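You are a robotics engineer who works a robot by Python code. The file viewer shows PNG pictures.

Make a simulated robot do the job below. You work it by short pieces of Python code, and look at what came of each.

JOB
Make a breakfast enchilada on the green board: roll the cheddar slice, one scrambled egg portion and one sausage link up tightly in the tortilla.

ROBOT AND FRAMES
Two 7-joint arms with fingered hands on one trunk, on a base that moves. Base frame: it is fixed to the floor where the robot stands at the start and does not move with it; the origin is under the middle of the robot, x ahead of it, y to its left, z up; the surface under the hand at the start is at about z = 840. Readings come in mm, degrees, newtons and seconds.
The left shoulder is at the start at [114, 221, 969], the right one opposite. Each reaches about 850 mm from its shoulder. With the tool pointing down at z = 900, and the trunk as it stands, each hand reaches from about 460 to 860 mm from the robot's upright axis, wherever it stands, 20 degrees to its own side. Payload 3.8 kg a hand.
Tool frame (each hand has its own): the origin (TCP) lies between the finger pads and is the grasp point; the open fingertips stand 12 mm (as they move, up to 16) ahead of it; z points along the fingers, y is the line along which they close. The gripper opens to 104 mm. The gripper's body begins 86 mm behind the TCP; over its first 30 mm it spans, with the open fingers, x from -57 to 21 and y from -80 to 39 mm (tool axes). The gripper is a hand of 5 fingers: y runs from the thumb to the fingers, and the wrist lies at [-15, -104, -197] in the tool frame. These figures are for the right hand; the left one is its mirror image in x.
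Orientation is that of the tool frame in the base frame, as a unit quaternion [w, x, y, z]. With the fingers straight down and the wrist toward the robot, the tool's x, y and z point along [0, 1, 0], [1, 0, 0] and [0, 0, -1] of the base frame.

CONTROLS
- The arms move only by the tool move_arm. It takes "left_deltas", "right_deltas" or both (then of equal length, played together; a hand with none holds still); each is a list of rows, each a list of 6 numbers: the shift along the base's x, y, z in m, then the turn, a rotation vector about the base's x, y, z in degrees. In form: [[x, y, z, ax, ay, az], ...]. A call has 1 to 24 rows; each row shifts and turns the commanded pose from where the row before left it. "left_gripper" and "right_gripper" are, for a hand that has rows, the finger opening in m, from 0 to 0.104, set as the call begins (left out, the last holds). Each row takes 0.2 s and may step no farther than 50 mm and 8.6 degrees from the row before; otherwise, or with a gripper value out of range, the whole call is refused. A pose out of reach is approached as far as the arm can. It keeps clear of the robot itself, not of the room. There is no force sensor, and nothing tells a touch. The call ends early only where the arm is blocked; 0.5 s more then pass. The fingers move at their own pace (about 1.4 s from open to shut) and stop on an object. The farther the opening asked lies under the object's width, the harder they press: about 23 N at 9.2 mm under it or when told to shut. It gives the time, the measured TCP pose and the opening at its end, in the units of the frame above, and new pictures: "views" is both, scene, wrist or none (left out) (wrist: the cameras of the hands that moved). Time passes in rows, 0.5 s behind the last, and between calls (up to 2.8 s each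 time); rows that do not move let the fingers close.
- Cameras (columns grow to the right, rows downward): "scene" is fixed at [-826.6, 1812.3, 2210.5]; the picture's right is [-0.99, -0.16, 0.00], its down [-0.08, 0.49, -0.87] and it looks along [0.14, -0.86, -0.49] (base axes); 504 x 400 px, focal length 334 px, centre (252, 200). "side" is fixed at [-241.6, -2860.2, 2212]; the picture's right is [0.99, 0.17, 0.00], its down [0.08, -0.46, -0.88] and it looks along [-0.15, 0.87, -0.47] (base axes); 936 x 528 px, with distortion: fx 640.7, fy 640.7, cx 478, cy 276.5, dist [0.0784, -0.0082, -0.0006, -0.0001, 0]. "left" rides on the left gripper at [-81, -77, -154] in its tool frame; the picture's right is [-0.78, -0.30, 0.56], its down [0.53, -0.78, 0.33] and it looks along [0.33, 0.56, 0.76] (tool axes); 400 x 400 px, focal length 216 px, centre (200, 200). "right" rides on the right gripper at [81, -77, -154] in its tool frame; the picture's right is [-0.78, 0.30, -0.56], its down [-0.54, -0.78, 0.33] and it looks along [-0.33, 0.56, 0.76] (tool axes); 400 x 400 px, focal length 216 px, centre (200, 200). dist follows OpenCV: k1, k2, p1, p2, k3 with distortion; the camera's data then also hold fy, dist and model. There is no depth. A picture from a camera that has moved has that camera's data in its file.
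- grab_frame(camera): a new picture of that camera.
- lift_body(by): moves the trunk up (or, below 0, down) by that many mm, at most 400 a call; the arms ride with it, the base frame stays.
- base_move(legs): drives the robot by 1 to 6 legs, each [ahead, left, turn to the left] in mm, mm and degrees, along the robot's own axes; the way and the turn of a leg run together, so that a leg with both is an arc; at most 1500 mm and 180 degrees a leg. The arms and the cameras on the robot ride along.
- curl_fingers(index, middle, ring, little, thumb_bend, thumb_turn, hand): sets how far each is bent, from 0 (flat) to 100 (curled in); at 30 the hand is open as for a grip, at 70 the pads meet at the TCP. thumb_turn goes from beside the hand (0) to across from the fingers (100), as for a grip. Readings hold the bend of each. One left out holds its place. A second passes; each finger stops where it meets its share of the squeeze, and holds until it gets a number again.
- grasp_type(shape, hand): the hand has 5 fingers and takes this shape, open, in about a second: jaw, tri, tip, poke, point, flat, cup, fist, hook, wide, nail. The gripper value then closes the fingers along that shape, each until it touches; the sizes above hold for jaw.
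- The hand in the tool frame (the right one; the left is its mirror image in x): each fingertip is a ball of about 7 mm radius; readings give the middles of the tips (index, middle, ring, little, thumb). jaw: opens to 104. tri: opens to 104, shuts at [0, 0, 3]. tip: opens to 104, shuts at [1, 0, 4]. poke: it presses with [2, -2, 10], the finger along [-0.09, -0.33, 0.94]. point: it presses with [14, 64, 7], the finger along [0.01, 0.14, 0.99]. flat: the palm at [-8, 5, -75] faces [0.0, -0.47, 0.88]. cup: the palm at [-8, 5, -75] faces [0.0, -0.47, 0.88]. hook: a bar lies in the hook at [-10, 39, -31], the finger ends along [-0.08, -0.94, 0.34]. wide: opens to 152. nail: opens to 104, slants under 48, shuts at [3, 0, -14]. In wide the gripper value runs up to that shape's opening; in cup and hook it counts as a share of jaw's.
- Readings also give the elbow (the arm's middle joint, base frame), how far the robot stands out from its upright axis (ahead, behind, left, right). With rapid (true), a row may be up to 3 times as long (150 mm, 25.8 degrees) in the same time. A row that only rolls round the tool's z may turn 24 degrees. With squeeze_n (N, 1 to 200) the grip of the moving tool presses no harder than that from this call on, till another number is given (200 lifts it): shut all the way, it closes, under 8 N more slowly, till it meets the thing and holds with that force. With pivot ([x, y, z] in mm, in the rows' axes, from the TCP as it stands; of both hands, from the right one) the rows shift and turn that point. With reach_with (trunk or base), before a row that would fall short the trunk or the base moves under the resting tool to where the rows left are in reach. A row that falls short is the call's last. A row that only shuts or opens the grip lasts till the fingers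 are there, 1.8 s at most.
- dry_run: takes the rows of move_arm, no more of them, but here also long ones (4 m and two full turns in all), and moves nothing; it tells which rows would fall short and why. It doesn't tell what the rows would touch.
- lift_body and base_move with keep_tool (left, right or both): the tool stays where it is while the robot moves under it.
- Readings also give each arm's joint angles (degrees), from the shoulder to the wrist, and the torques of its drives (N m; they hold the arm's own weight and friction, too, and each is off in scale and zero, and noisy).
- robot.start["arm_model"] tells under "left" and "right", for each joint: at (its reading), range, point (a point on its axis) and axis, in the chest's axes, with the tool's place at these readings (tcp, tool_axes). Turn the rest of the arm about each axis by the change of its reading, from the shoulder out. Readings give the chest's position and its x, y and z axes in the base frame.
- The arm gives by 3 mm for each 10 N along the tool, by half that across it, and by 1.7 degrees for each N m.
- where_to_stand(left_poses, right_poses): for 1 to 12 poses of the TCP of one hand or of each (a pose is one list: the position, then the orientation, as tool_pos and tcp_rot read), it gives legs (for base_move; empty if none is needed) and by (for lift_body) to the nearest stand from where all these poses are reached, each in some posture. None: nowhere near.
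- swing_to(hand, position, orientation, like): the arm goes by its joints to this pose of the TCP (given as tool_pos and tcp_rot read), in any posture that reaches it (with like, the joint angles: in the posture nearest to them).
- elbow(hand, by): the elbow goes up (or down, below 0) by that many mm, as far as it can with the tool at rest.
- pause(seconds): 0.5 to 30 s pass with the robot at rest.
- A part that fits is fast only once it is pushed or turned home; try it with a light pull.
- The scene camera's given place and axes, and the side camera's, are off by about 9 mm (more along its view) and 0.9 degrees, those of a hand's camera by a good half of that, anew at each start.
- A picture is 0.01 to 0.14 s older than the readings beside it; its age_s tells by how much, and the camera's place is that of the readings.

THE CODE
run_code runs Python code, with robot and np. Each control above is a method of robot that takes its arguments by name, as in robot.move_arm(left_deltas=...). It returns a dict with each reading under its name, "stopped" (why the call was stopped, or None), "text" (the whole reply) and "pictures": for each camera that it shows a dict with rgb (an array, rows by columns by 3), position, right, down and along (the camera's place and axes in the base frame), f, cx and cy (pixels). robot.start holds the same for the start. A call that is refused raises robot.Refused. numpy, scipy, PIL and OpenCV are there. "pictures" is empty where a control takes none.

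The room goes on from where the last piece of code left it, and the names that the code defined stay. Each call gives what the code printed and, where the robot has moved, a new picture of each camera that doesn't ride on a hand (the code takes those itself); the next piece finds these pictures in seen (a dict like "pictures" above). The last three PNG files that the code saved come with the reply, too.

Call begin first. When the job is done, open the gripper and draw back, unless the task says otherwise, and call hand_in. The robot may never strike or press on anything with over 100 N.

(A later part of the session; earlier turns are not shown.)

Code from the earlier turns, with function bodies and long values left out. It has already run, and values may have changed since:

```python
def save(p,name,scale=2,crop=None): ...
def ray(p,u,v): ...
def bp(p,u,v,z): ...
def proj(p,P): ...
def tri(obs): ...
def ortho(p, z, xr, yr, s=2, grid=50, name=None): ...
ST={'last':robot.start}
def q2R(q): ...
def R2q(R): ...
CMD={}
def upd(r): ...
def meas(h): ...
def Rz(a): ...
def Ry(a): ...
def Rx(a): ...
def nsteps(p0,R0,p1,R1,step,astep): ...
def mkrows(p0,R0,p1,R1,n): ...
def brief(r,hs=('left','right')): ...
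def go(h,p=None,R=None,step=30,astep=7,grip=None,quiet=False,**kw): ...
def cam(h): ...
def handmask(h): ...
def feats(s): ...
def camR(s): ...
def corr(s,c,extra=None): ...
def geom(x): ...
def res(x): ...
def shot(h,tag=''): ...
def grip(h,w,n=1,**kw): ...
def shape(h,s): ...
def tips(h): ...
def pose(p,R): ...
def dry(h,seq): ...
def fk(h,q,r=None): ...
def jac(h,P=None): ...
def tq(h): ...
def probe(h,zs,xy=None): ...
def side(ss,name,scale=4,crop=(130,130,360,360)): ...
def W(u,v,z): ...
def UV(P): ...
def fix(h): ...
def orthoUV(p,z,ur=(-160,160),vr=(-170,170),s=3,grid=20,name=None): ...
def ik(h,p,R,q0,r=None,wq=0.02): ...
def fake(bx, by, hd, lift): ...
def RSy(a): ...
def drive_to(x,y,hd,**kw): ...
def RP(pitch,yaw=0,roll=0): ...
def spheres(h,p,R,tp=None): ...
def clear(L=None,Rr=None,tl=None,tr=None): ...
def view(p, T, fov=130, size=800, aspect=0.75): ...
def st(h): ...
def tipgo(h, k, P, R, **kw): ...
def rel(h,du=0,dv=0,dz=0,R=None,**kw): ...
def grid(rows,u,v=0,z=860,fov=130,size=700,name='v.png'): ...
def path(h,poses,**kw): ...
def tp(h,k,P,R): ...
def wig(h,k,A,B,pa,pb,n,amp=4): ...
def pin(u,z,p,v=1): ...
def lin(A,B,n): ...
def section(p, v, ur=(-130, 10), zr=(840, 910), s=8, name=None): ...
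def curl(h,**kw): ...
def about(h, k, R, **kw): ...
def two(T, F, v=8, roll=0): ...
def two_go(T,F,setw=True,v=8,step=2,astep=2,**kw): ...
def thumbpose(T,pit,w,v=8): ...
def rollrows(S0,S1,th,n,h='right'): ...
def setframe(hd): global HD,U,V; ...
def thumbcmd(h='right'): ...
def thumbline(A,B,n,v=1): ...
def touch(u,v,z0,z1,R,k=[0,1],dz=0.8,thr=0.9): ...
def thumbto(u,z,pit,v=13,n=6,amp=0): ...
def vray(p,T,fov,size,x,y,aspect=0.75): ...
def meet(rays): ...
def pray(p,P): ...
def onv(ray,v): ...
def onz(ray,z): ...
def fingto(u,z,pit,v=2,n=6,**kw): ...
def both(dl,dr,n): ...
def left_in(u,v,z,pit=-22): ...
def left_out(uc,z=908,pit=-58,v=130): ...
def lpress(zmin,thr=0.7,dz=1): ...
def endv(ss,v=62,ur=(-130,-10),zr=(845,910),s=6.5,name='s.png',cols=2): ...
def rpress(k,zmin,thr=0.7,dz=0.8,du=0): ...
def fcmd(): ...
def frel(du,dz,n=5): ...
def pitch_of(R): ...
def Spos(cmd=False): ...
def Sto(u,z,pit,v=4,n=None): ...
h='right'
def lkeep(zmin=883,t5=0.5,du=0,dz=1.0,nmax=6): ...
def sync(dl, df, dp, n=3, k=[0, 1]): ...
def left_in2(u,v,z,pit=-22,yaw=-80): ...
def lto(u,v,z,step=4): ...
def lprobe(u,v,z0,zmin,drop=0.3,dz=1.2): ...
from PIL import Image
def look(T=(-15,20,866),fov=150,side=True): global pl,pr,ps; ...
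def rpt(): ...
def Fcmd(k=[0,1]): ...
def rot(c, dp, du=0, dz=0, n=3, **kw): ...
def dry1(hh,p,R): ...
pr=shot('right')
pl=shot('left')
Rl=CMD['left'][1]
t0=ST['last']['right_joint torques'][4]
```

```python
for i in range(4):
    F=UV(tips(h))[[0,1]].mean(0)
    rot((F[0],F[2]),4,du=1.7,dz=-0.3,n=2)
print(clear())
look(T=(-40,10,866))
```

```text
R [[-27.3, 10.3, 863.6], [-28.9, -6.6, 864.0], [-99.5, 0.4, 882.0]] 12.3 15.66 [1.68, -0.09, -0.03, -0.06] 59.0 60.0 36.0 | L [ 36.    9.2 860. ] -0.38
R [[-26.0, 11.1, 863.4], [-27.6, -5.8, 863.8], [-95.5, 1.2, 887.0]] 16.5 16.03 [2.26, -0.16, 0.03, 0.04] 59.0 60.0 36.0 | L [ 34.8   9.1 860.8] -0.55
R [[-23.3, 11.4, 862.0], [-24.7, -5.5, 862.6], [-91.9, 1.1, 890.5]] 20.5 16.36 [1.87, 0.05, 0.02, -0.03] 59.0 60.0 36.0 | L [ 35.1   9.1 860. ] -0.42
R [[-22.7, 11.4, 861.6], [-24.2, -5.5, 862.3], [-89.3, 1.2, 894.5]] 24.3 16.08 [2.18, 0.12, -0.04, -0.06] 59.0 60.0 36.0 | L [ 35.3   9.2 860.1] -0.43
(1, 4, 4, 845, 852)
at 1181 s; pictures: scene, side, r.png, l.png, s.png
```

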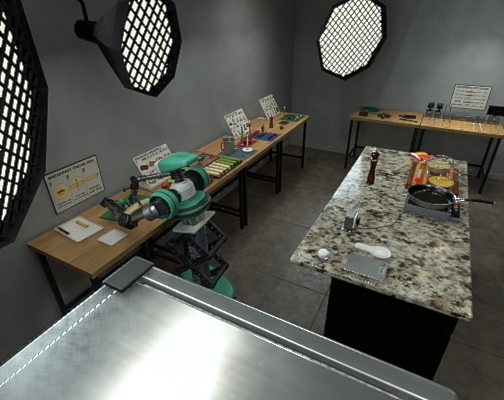

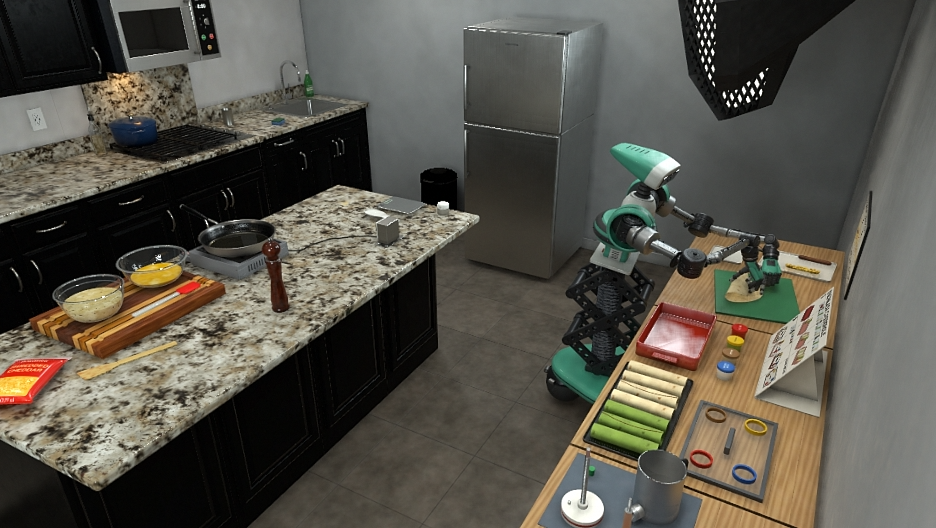

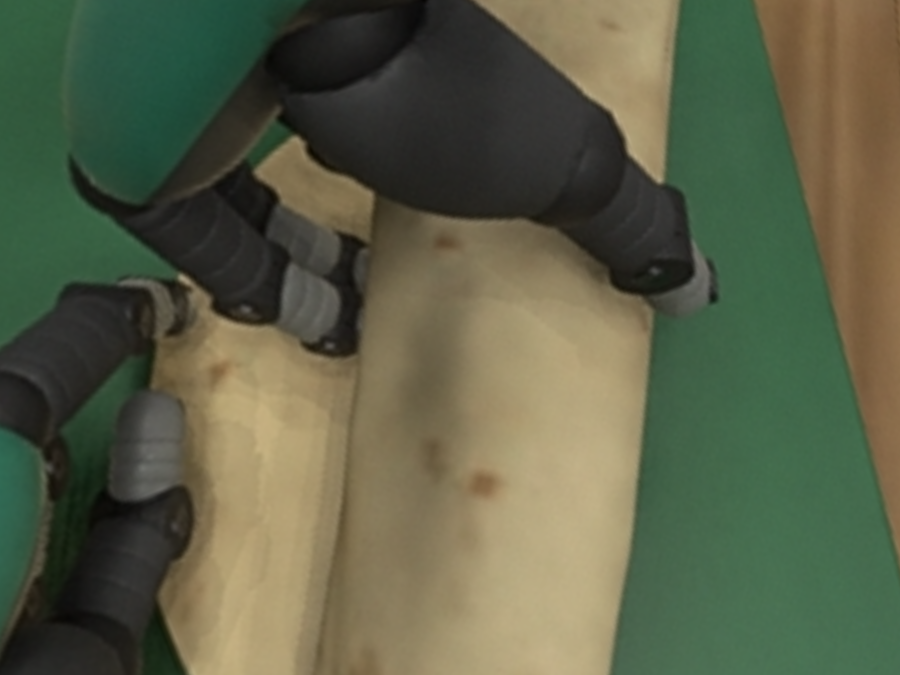

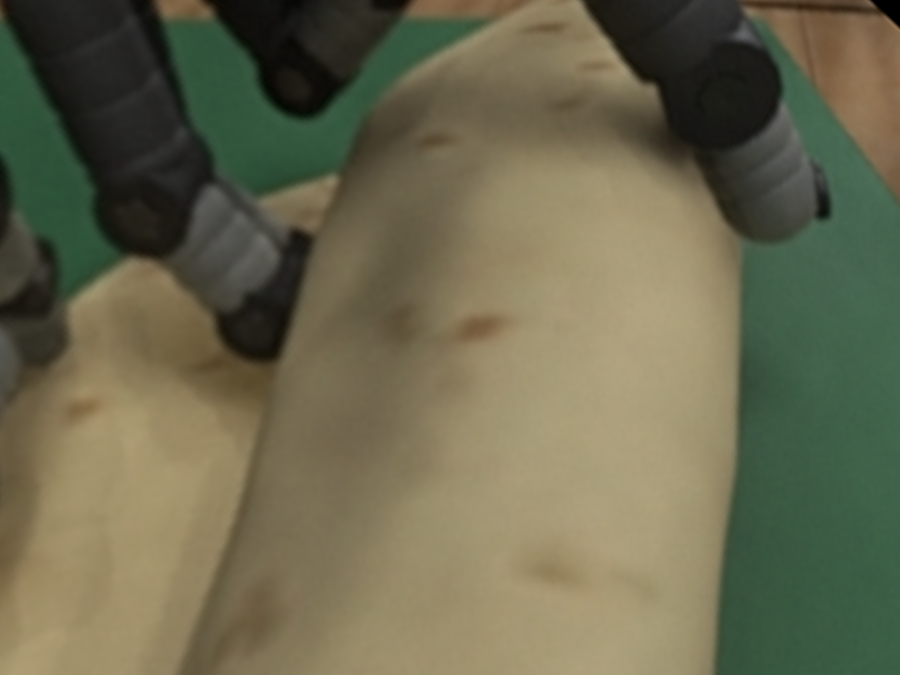

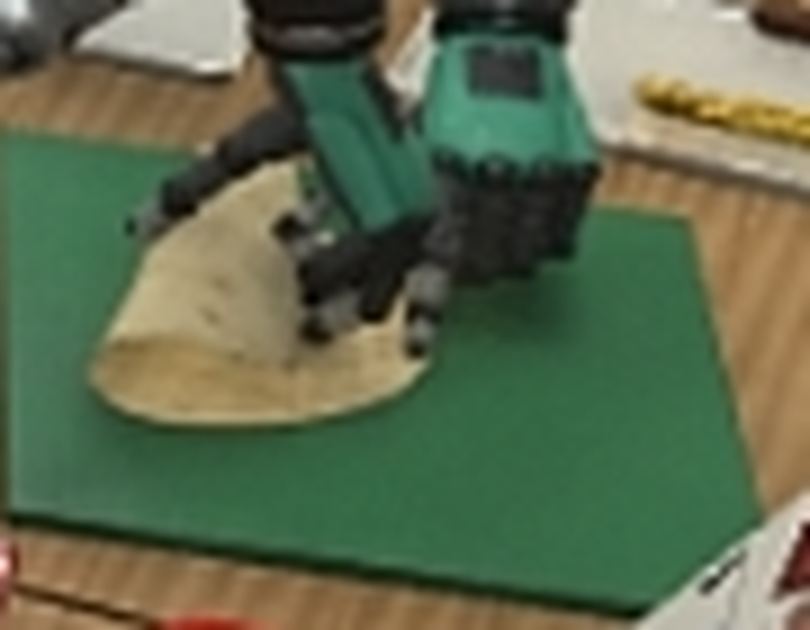

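```python
rel(h,du=2.5,step=1.5,quiet=True); rpt()
rel('left',du=1,dz=8,step=3,quiet=True); rpt()
Rl=CMD['left'][1]
for P in ((38,30,875),(36,50,900),(0,52,908),(-30,45,908),(-31,36,900),(-31,36,885)):
    print(P,clear(L=tp('left',0,W(*P),Rl)))
lto(38,30,876,step=6); lto(36,50,900,step=7); lto(0,52,908,step=8); lto(-30,42,907,step=8)
P=lprobe(-31,36,902,884,drop=0.25)
rpt()
look(T=(-45,10,872))
```

```text
R [[-18.6, 10.9, 861.8], [-20.1, -6.0, 862.6], [-85.1, 0.9, 894.9]] 24.4 16.32 [2.04, -0.15, 0.13, 0.0] 59.0 60.0 36.0 | L [ 34.7   9.2 860.4] -0.51
R [[-18.2, 10.5, 861.5], [-19.6, -6.4, 862.3], [-84.6, 0.4, 894.8]] 24.6 16.75 [1.81, -0.08, 0.06, -0.04] 59.0 60.0 36.0 | L [ 36.7  15.2 861.4] 0.71
(38, 30, 875) (10, 1, 4, 865, 852)
(36, 50, 900) (21, 0, 5, 890, 852)
(0, 52, 908) (19, 0, 5, 898, 852)
(-30, 45, 908) (15, 4, 37, 898, 852)
(-31, 36, 900) (8, 4, 37, 890, 852)
(-31, 36, 885) (11, 4, 36, 875, 852)
-31 [(-32.3, 902.1, 0.02), (-31.7, 899.3, 0.01), (-31.3, 899.3, 0.03), (-30.3, 899.2, 0.01), (-30.8, 898.1, -0.07), (-29.1, 897.0, 0.02), (-29.8, 894.7, -0.06), (-30.7, 894.0, 0.08), (-31.2, 892.8, 0.02), (-31.6, 893.1, 0.02), (-31.3, 890.4, 0.0), (-30.6, 888.4, 0.02), (-31.4, 887.3, -0.06), (-30.7, 886.6, 0.05), (-31.6, 885.2, -0.03), (-31.1, 883.4, 0.17)]
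R [[-20.8, 10.3, 862.8], [-22.2, -5.6, 863.2], [-79.5, 1.5, 891.3]] 24.8 15.32 [1.18, -0.43, 0.19, 0.04] 61.0 62.0 43.0 | L [-31.1  35.3 883.4] 0.57
at 1201 s; pictures: scene, side, r.png, l.png, s.png
```

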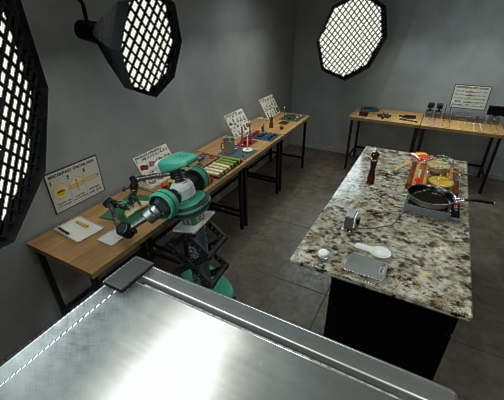

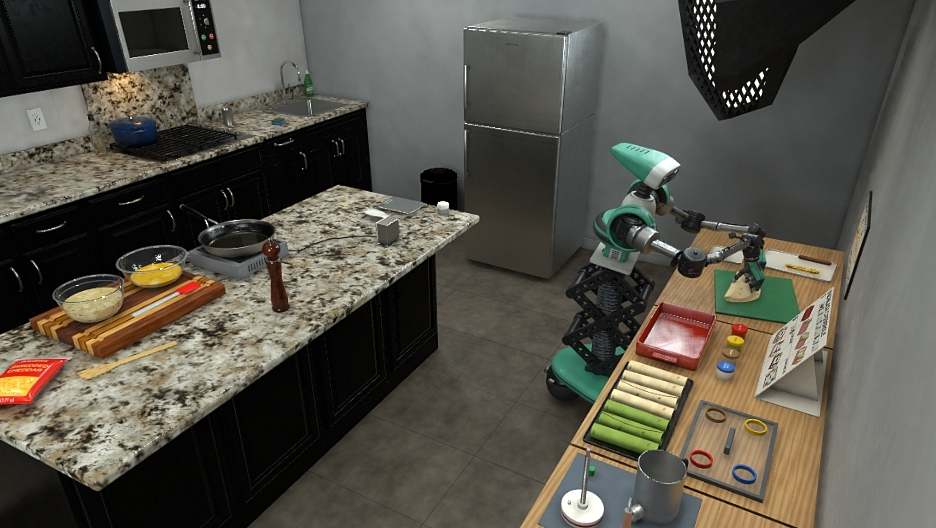

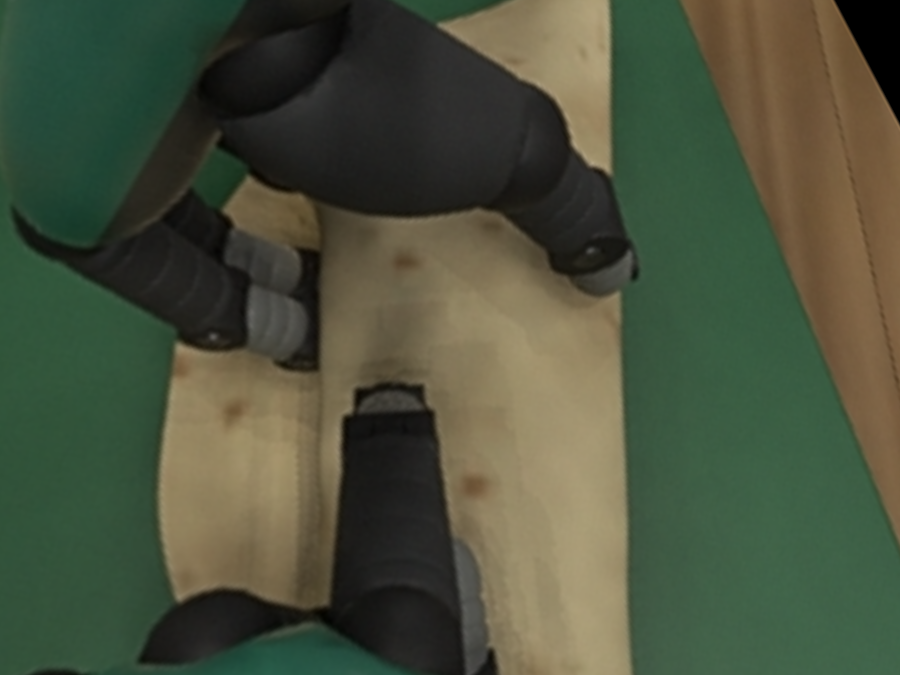

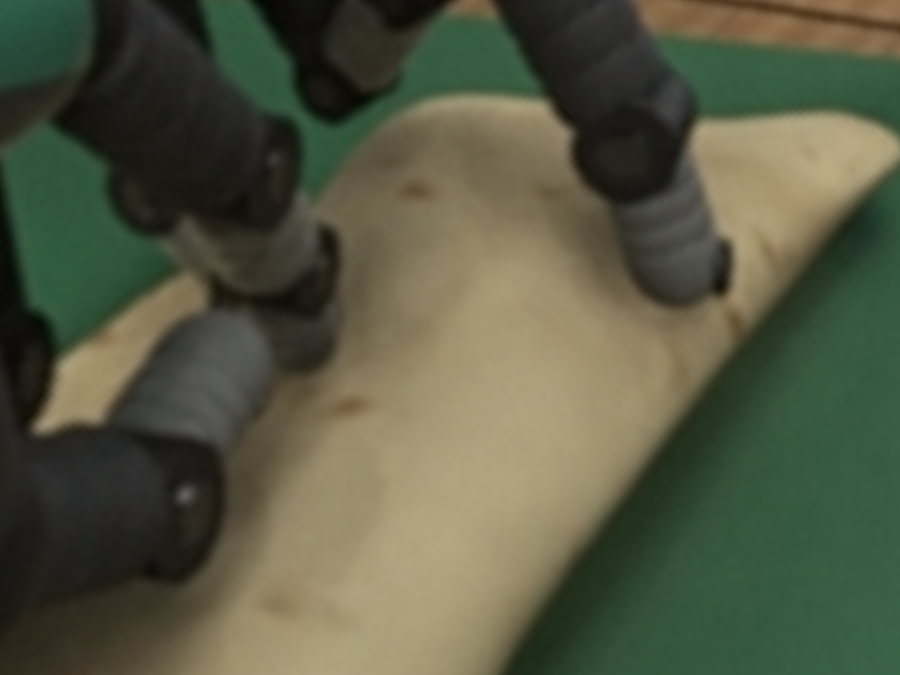

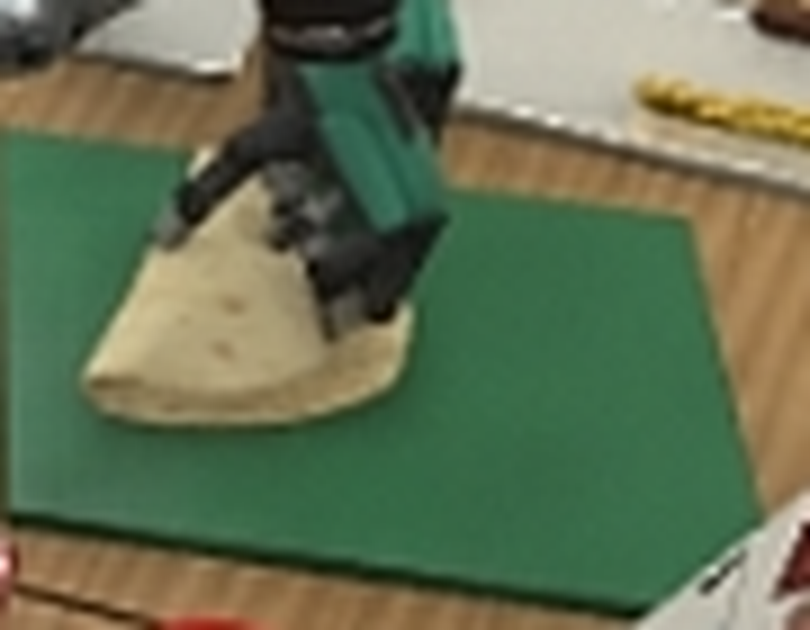

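```python
a=orthoUV(pr,853,ur=(-130,60),vr=(-150,160),s=3,name='a.png')
b=orthoUV(pr,878,ur=(-130,60),vr=(-150,160),s=3,name='b.png')
c=orthoUV(pl,853,ur=(-130,60),vr=(-150,160),s=3,name='c.png')
print(UV(pr['position']),UV(pl['position'])); st('right'); st('left')
```

```text
[ -45.41063446   88.25128108 1050.23651975] [-136.43271252  190.6289855   998.28528935]
right tcp [-35.8   5.4 874.5] err [ 1.6 -0.1  0.3] w 50.3 tips [[-20.8, 10.3, 862.8], [-22.2, -5.6, 863.2], [-13.7, -19.3, 935.2], [-79.5, 1.5, 891.3]] tq [15.32, -0.55, 6.89, 1.18, -0.43, 0.19, 0.04] elb [ 202. -480. 1077.]
left tcp [-29.4  99.  867.8] err [ 1.1  0.1 -1.7] w 96.0 tips [[-31.1, 35.3, 883.4], [-23.5, 120.9, 921.7], [-10.2, 128.2, 926.6], [-41.6, 71.8, 901.7]] tq [13.17, 0.25, 5.8, 3.19, 0.57, 0.23, 0.11] elb [298. 189. 975.]
at 1201 s; pictures: a.png, b.png, c.png
```

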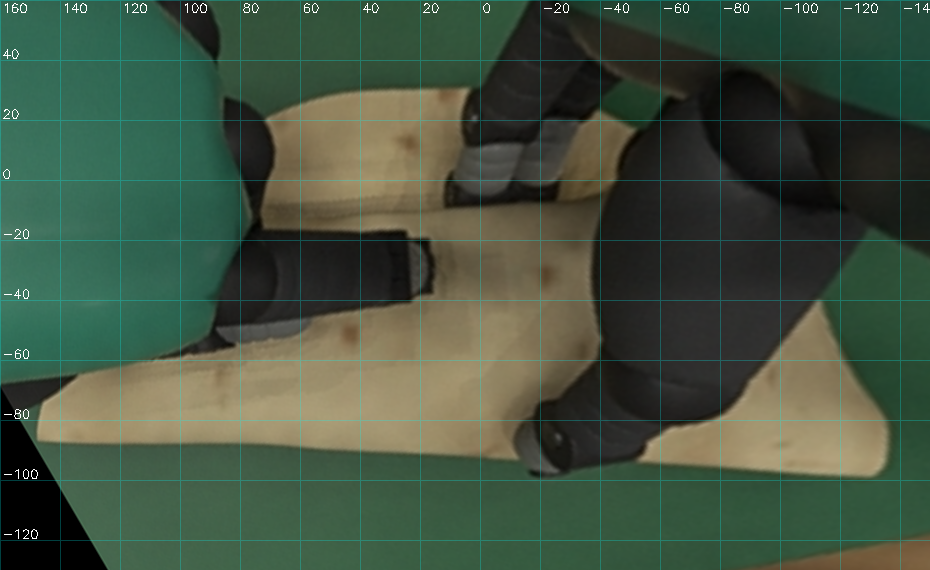

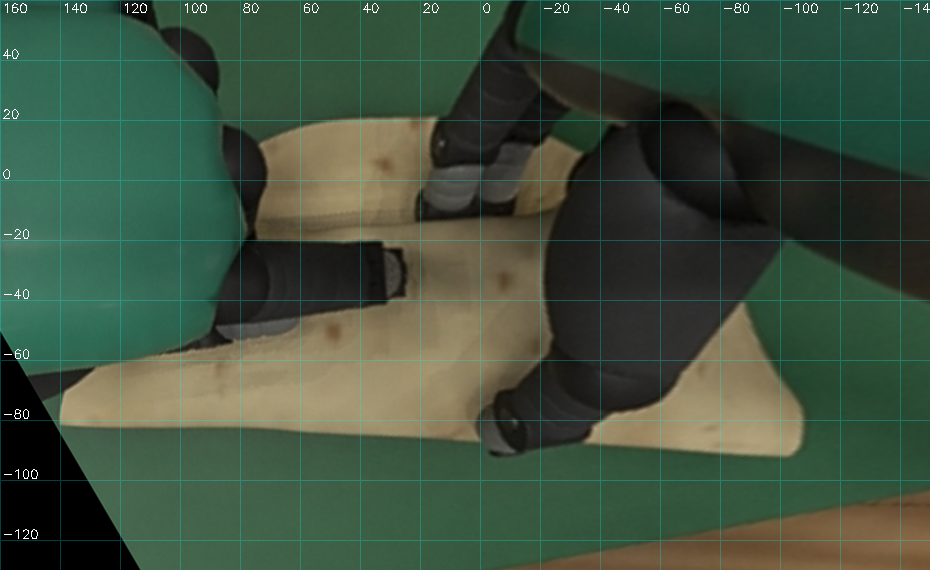

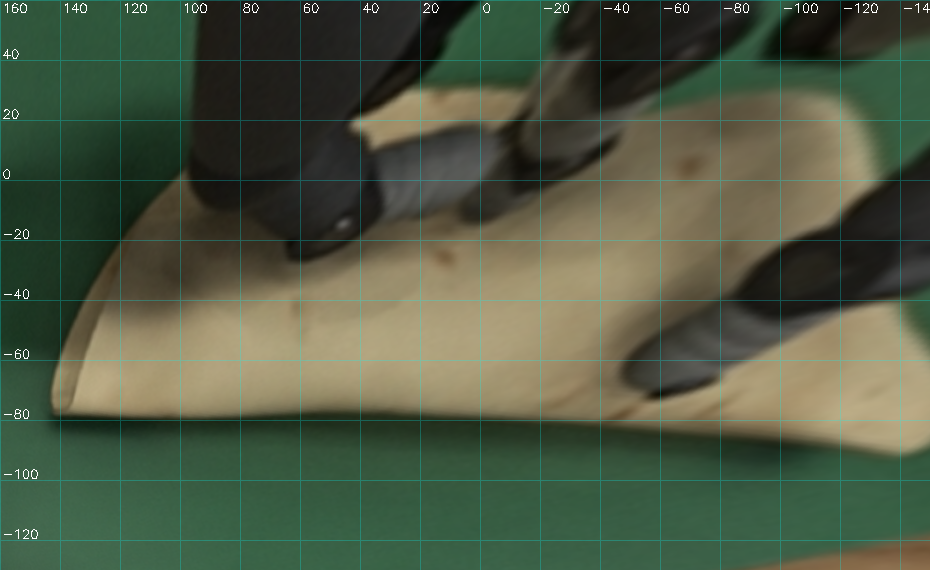

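```python
rel('left',dz=8,step=3,quiet=True); rpt()
P=lprobe(-40,35,891,880,drop=0.3)
rpt()
rel('left',dz=7,step=3,quiet=True)
P=lprobe(-49,35,891,876,drop=0.3)
rpt()
look(T=(-45,10,872))
```

```text
R [[-20.8, 10.4, 862.9], [-22.2, -5.5, 863.3], [-79.5, 1.6, 891.4]] 24.8 15.1 [1.24, -0.44, 0.23, 0.01] 61.0 62.0 43.0 | L [-31.5  40.  890.4] 0.71
-40 [(-39.3, 892.0, 0.12), (-39.2, 889.6, 0.19), (-40.4, 889.5, 0.14), (-40.1, 888.5, 0.14), (-40.0, 888.3, 0.18), (-41.1, 886.2, 0.25), (-41.2, 885.9, 0.39)]
R [[-20.8, 10.3, 862.9], [-21.2, -6.9, 863.7], [-78.9, 2.3, 891.7]] 24.8 14.88 [1.06, -0.31, 0.27, 0.01] 61.0 62.0 43.0 | L [-41.2  33.1 885.9] 0.43
-49 [(-48.6, 889.7, -0.02), (-48.0, 888.9, 0.05), (-48.4, 889.6, 0.03), (-49.3, 887.8, 0.01), (-48.2, 886.7, 0.2), (-48.1, 886.0, 0.22), (-49.1, 885.4, 0.38)]
R [[-20.6, 10.4, 863.1], [-21.5, -5.9, 863.9], [-78.7, 2.4, 891.9]] 24.8 14.98 [1.31, -0.31, 0.11, 0.02] 61.0 62.0 43.0 | L [-49.1  33.5 885.4] 0.37
at 1215 s; pictures: scene, side, r.png, l.png, s.png
```

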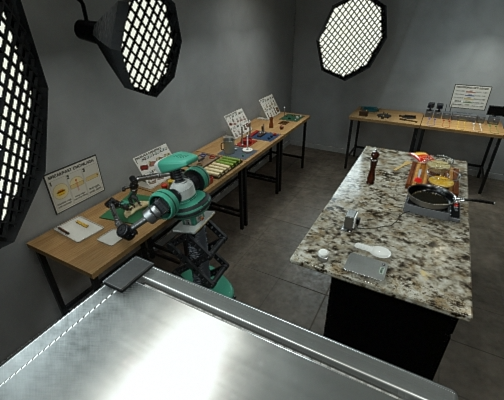

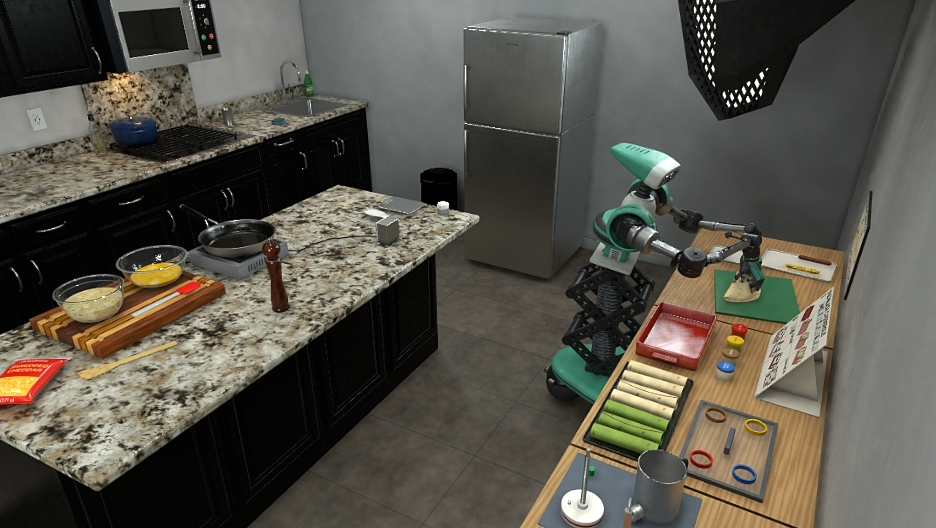

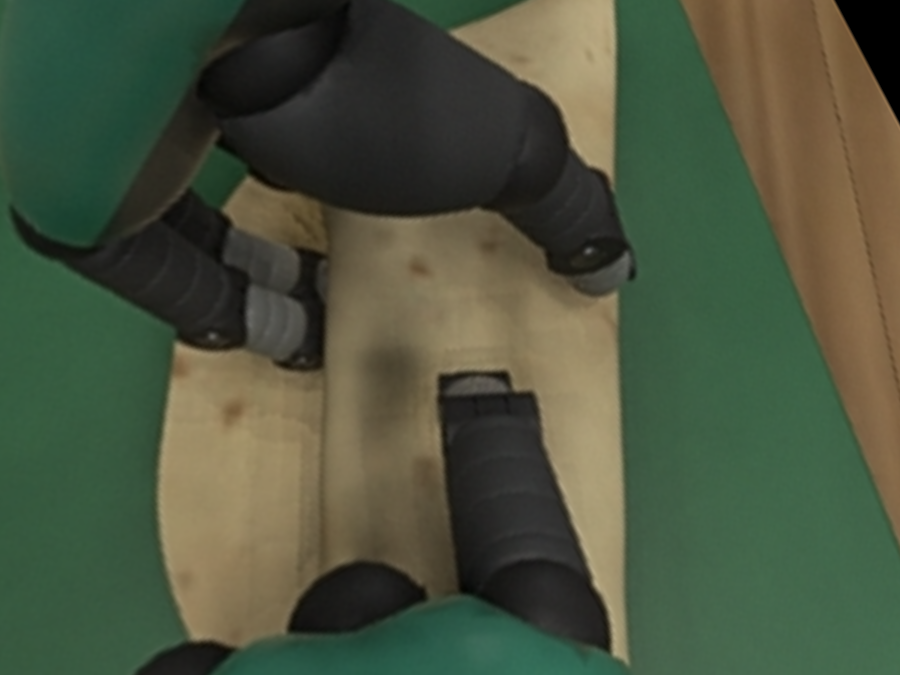

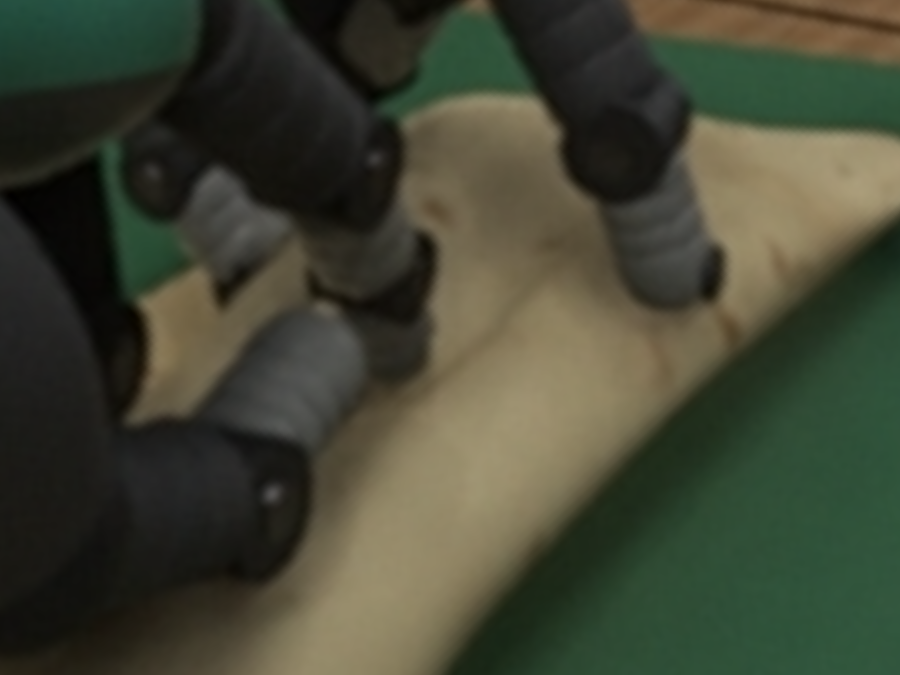

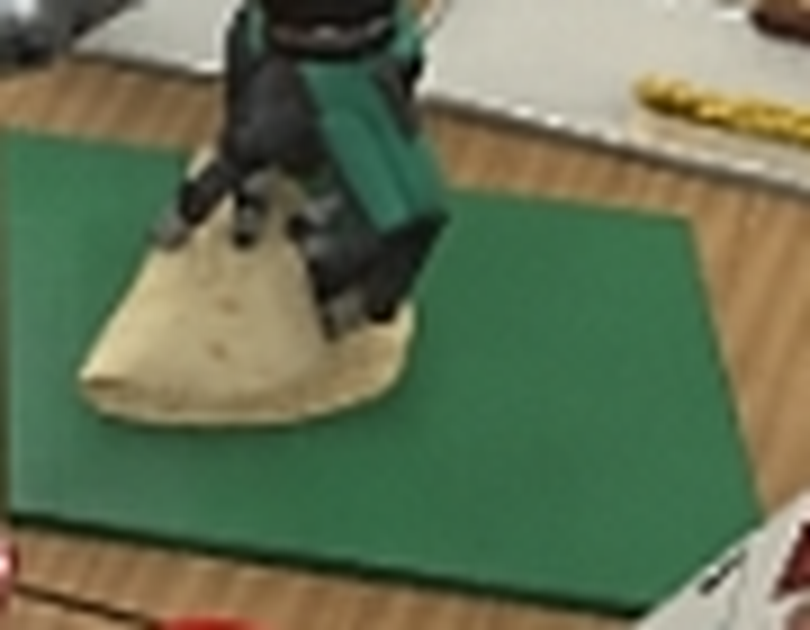

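```python
upd(robot.move_arm(right_deltas=[[0,0,0,0,0,0]],squeeze_n=12))
curl(h,thumb_bend=12); rpt()
F=Fcmd(); print(F,ST['last']['right_fingertips'])
t=np.array(ST['last']['right_fingertips'])
for pit in (20,12,6,0):
    x=tp(h,[0,1],W(*F),RP(pit,-1)); print(pit,clear(Rr=x),np.round(UV(x[0]+x[1].apply(t[4])),1))
path(h,[tp(h,[0,1],W(F[0]+0.1*i,F[1],F[2]+0.05*i),RP(p_,-1)) for i,p_ in enumerate(np.linspace(22,10,7),1)]); rpt()
look(T=(-45,10,872))
```

```text
R [[-20.7, 12.2, 862.8], [-20.3, -5.4, 861.7], [-94.9, -0.5, 904.6]] 24.6 16.03 [2.03, 0.21, -0.01, -0.01] 62.0 62.0 24.0 | L [-48.9  34.4 883.6] 0.22
[-23.75253383   2.72919691 863.29002945] [[6.3, 16.5, 3.8], [-11.3, 17.6, 4.7], [-24.7, -5.0, -64.4], [-36.8, -6.4, -69.8], [-7.6, -68.2, -3.3]]
20 (6, 4, 36, 872, 853) [-101.4   -1.   899.5]
12 (7, 4, 36, 872, 853) [-105.6   -0.9  888.4]
6 (10, 4, 36, 872, 853) [-107.8   -0.9  879.7]
0 (13, 4, 36, 872, 853) [-109.1   -0.9  870.8]
R [[-21.9, 10.2, 863.2], [-21.3, -7.4, 862.0], [-108.1, -3.4, 886.7]] 10.1 14.65 [1.78, -0.27, 0.03, -0.01] 62.0 63.0 11.0 | L [-48.2  34.  884.2] 0.19
at 1218 s; pictures: scene, side, r.png, l.png, s.png
```

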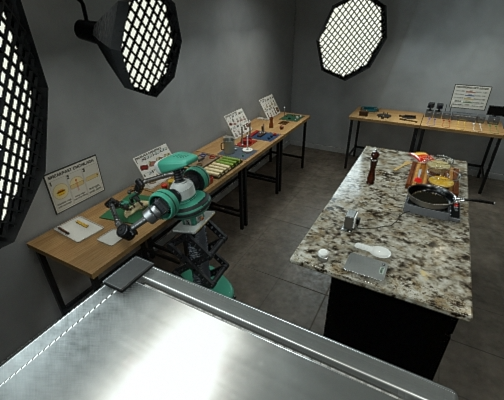

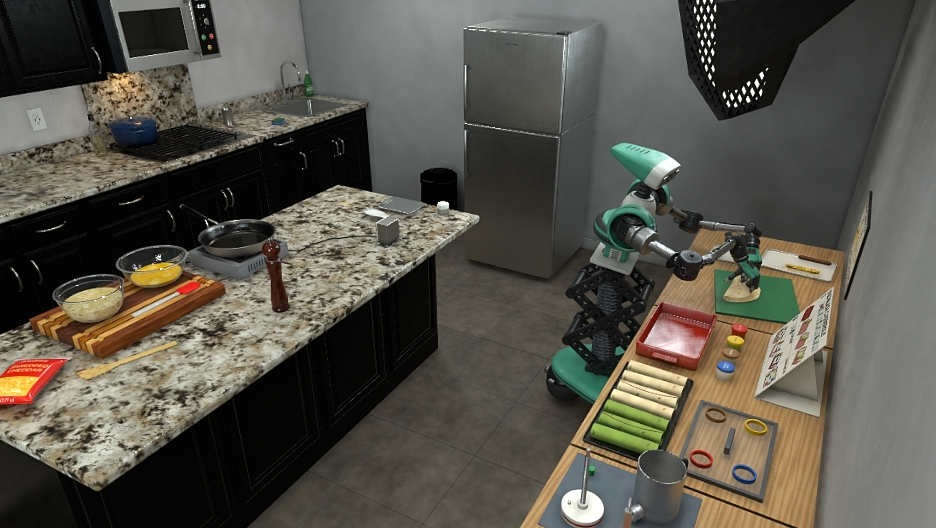

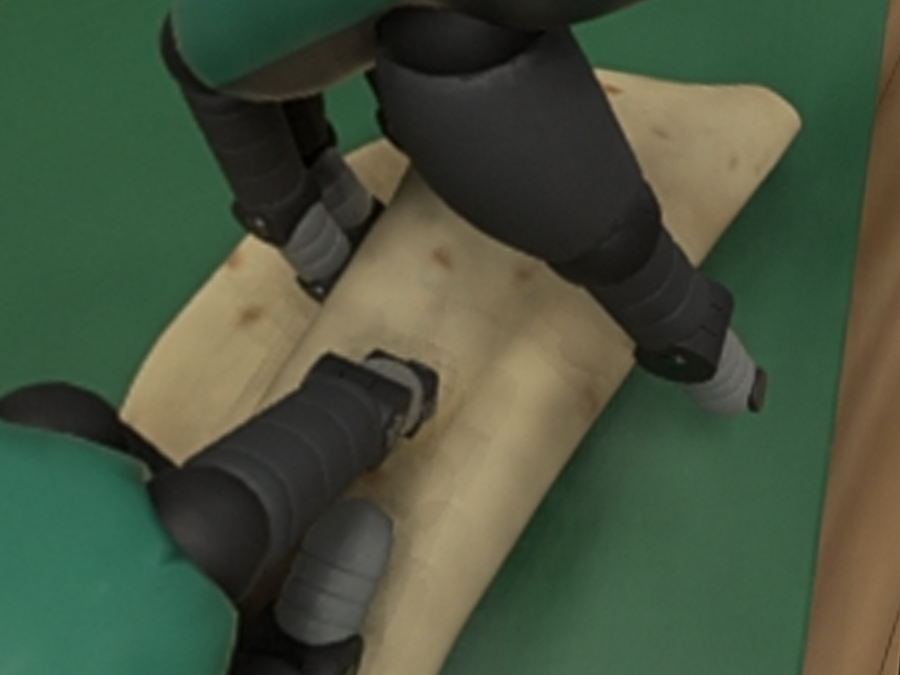

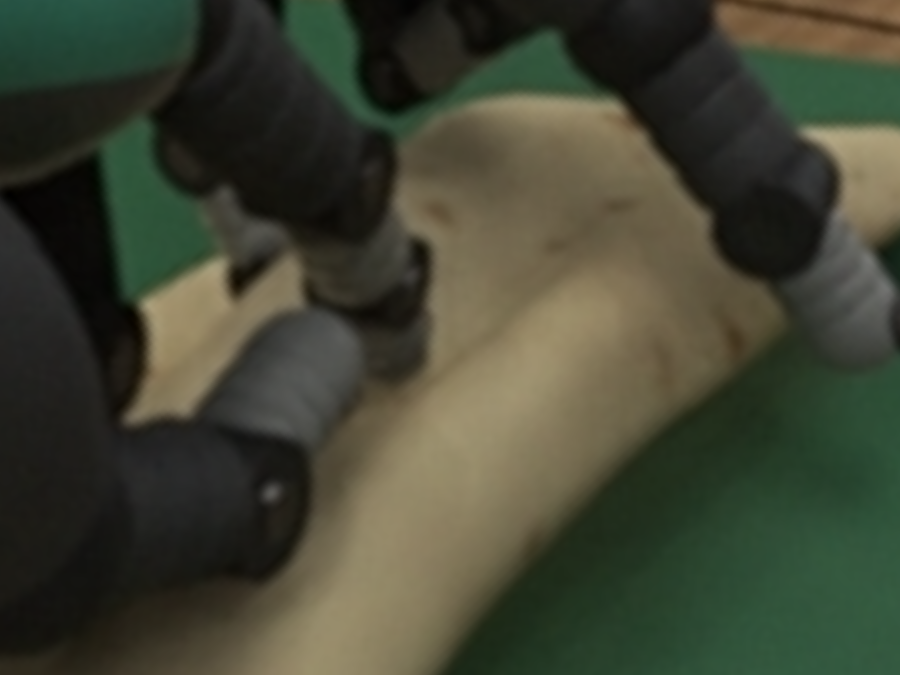

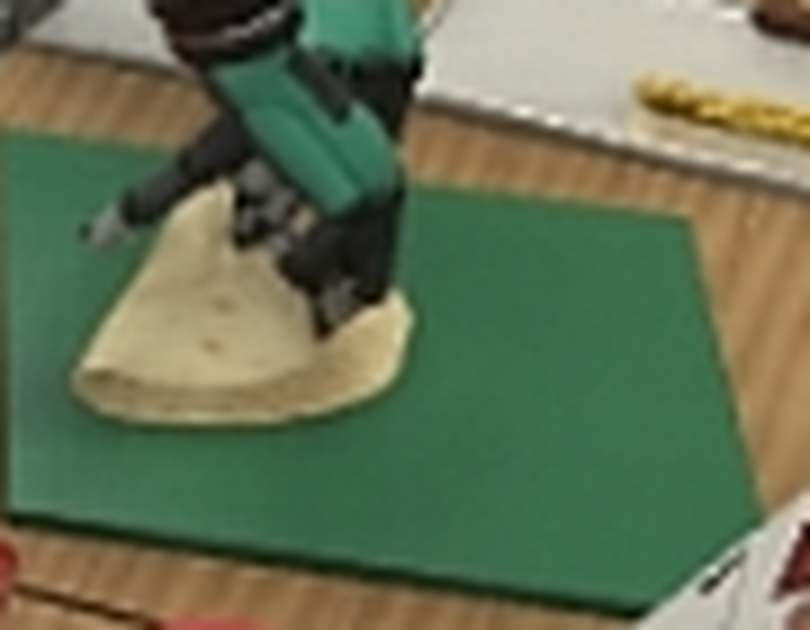

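```python
F=Fcmd()
path(h,[tp(h,[0,1],W(F[0]+0.1*i,F[1],F[2]+0.1*i),RP(p_,-1)) for i,p_ in enumerate(np.linspace(8,2,4),1)],squeeze_n=5); rpt()
for b in (25,31,36,41):
    curl(h,thumb_bend=b); rpt()
look(T=(-50,10,872))
```

```text
R [[-21.4, 11.9, 865.0], [-20.7, -5.7, 864.1], [-110.0, -1.6, 876.3]] 2.0 13.91 [1.74, -0.47, 0.17, 0.02] 62.0 63.0 11.0 | L [-48.7  33.6 885.2] 0.16
R [[-21.3, 11.9, 864.9], [-20.6, -5.7, 864.0], [-99.8, -1.1, 871.5]] 2.0 14.46 [1.98, -0.38, 0.14, -0.02] 62.0 63.0 35.0 | L [-48.4  34.5 885.3] 0.05
R [[-21.3, 11.9, 864.9], [-20.6, -5.7, 864.0], [-95.2, -0.7, 869.7]] 2.0 14.06 [1.78, -0.54, 0.27, 0.05] 62.0 63.0 35.0 | L [-47.3  33.7 884.4] 0.21
R [[-21.7, 11.8, 865.0], [-20.9, -5.8, 864.1], [-92.1, 1.3, 869.8]] 2.0 14.5 [1.83, -0.54, 0.3, 0.04] 62.0 63.0 36.0 | L [-48.   33.5 885. ] 0.27
R [[-19.2, 12.2, 864.1], [-20.4, -5.5, 863.0], [-88.0, 1.1, 867.9]] 2.1 14.86 [1.38, -0.81, 0.25, 0.09] 61.0 62.0 39.0 | L [-47.3  34.6 883.8] 0.21
at 1226 s; pictures: scene, side, r.png, l.png, s.png
```

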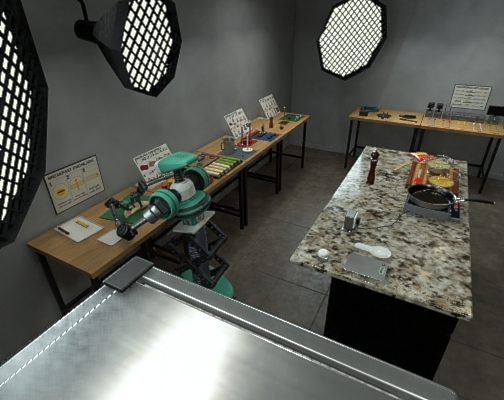

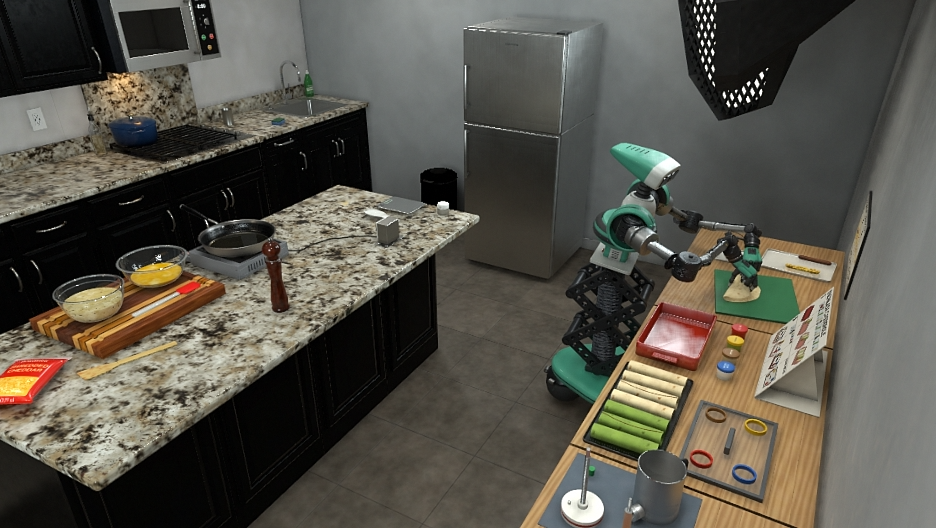

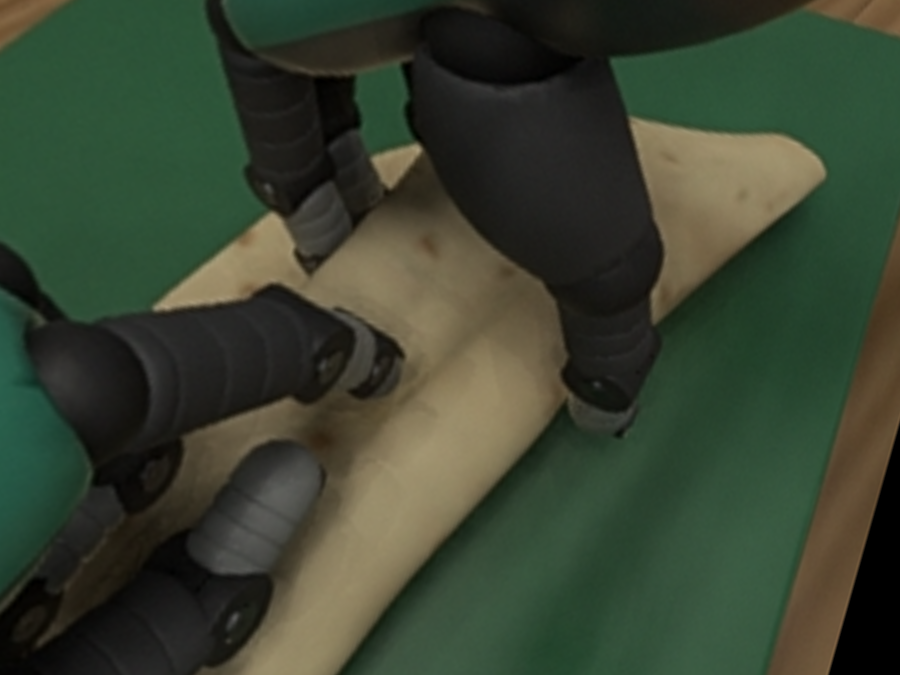

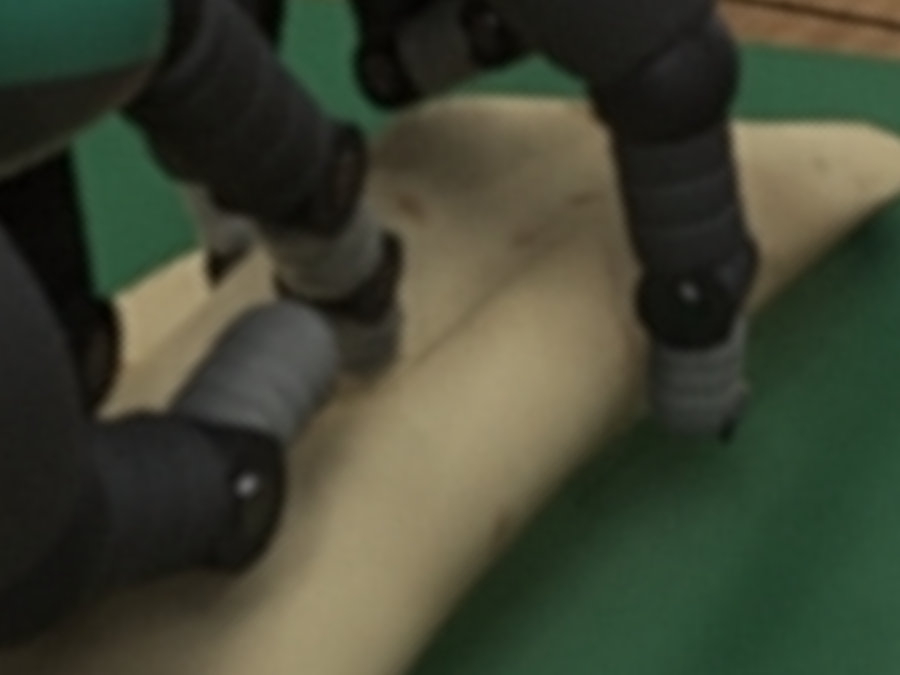

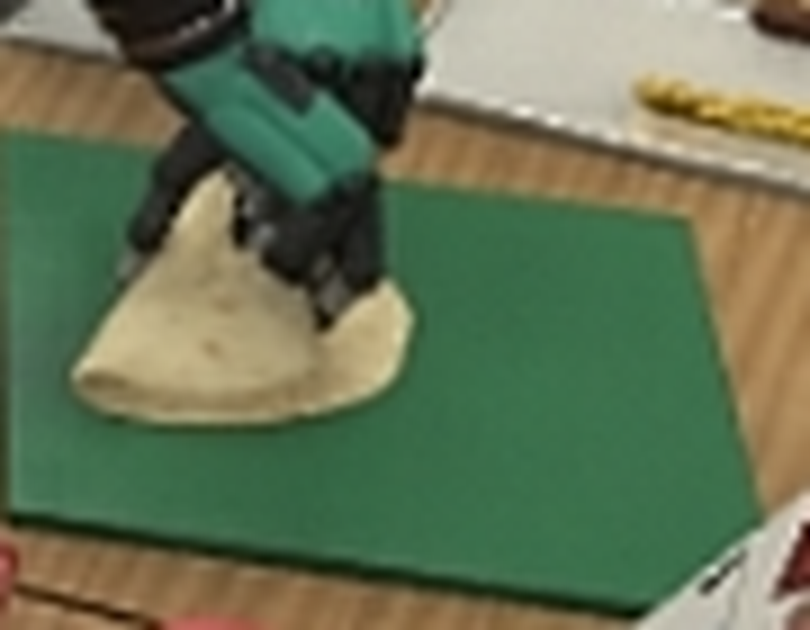

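```python
rel('left',dz=6,step=2,quiet=True); rpt()
rel('left',dv=12,dz=16,step=6,quiet=True)
Rl=CMD['left'][1]
for P in ((0,52,908),(26,50,900),(26,35,880),(25,20,868),(24,15,860),(24,10,860)):
    print(P,clear(L=tp('left',0,W(*P),Rl)))
lto(0,52,908,step=8); lto(28,50,898,step=8); rpt()
pr=shot('right'); pl=shot('left')
a=orthoUV(pr,853,ur=(-130,60),vr=(-150,160),s=3,name='a.png')
b=orthoUV(pl,853,ur=(-130,60),vr=(-150,160),s=3,name='b.png')
Image.fromarray(view(pl,W(-40,20,866),fov=200,size=900)).save('l.png')
print(UV(pr['position']),UV(pl['position']))
```

```text
R [[-19.1, 12.2, 864.2], [-19.2, -4.9, 863.7], [-87.9, 1.1, 868.0]] 2.1 14.08 [1.28, -0.69, 0.11, 0.03] 61.0 62.0 40.0 | L [-47.7  34.2 886.8] 0.69
(0, 52, 908) (17, 0, 4, 898, 854)
(26, 50, 900) (24, 0, 4, 890, 854)
(26, 35, 880) (17, 1, 4, 870, 854)
(25, 20, 868) (7, 4, 4, 858, 854)
(24, 15, 860) (4, 4, 4, 850, 854)
(24, 10, 860) (2, 4, 4, 850, 854)
R [[-18.8, 11.4, 864.3], [-19.1, -5.0, 863.5], [-87.7, 1.1, 867.9]] 2.2 14.2 [1.25, -0.63, 0.15, -0.04] 61.0 61.0 40.0 | L [ 28.9  50.7 898.4] 0.77
[-113.1746422    88.15933177 1027.23602408] [ -75.0698618   201.43660335 1013.88766699]
at 1234 s; pictures: scene, side, a.png, b.png, l.png
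```

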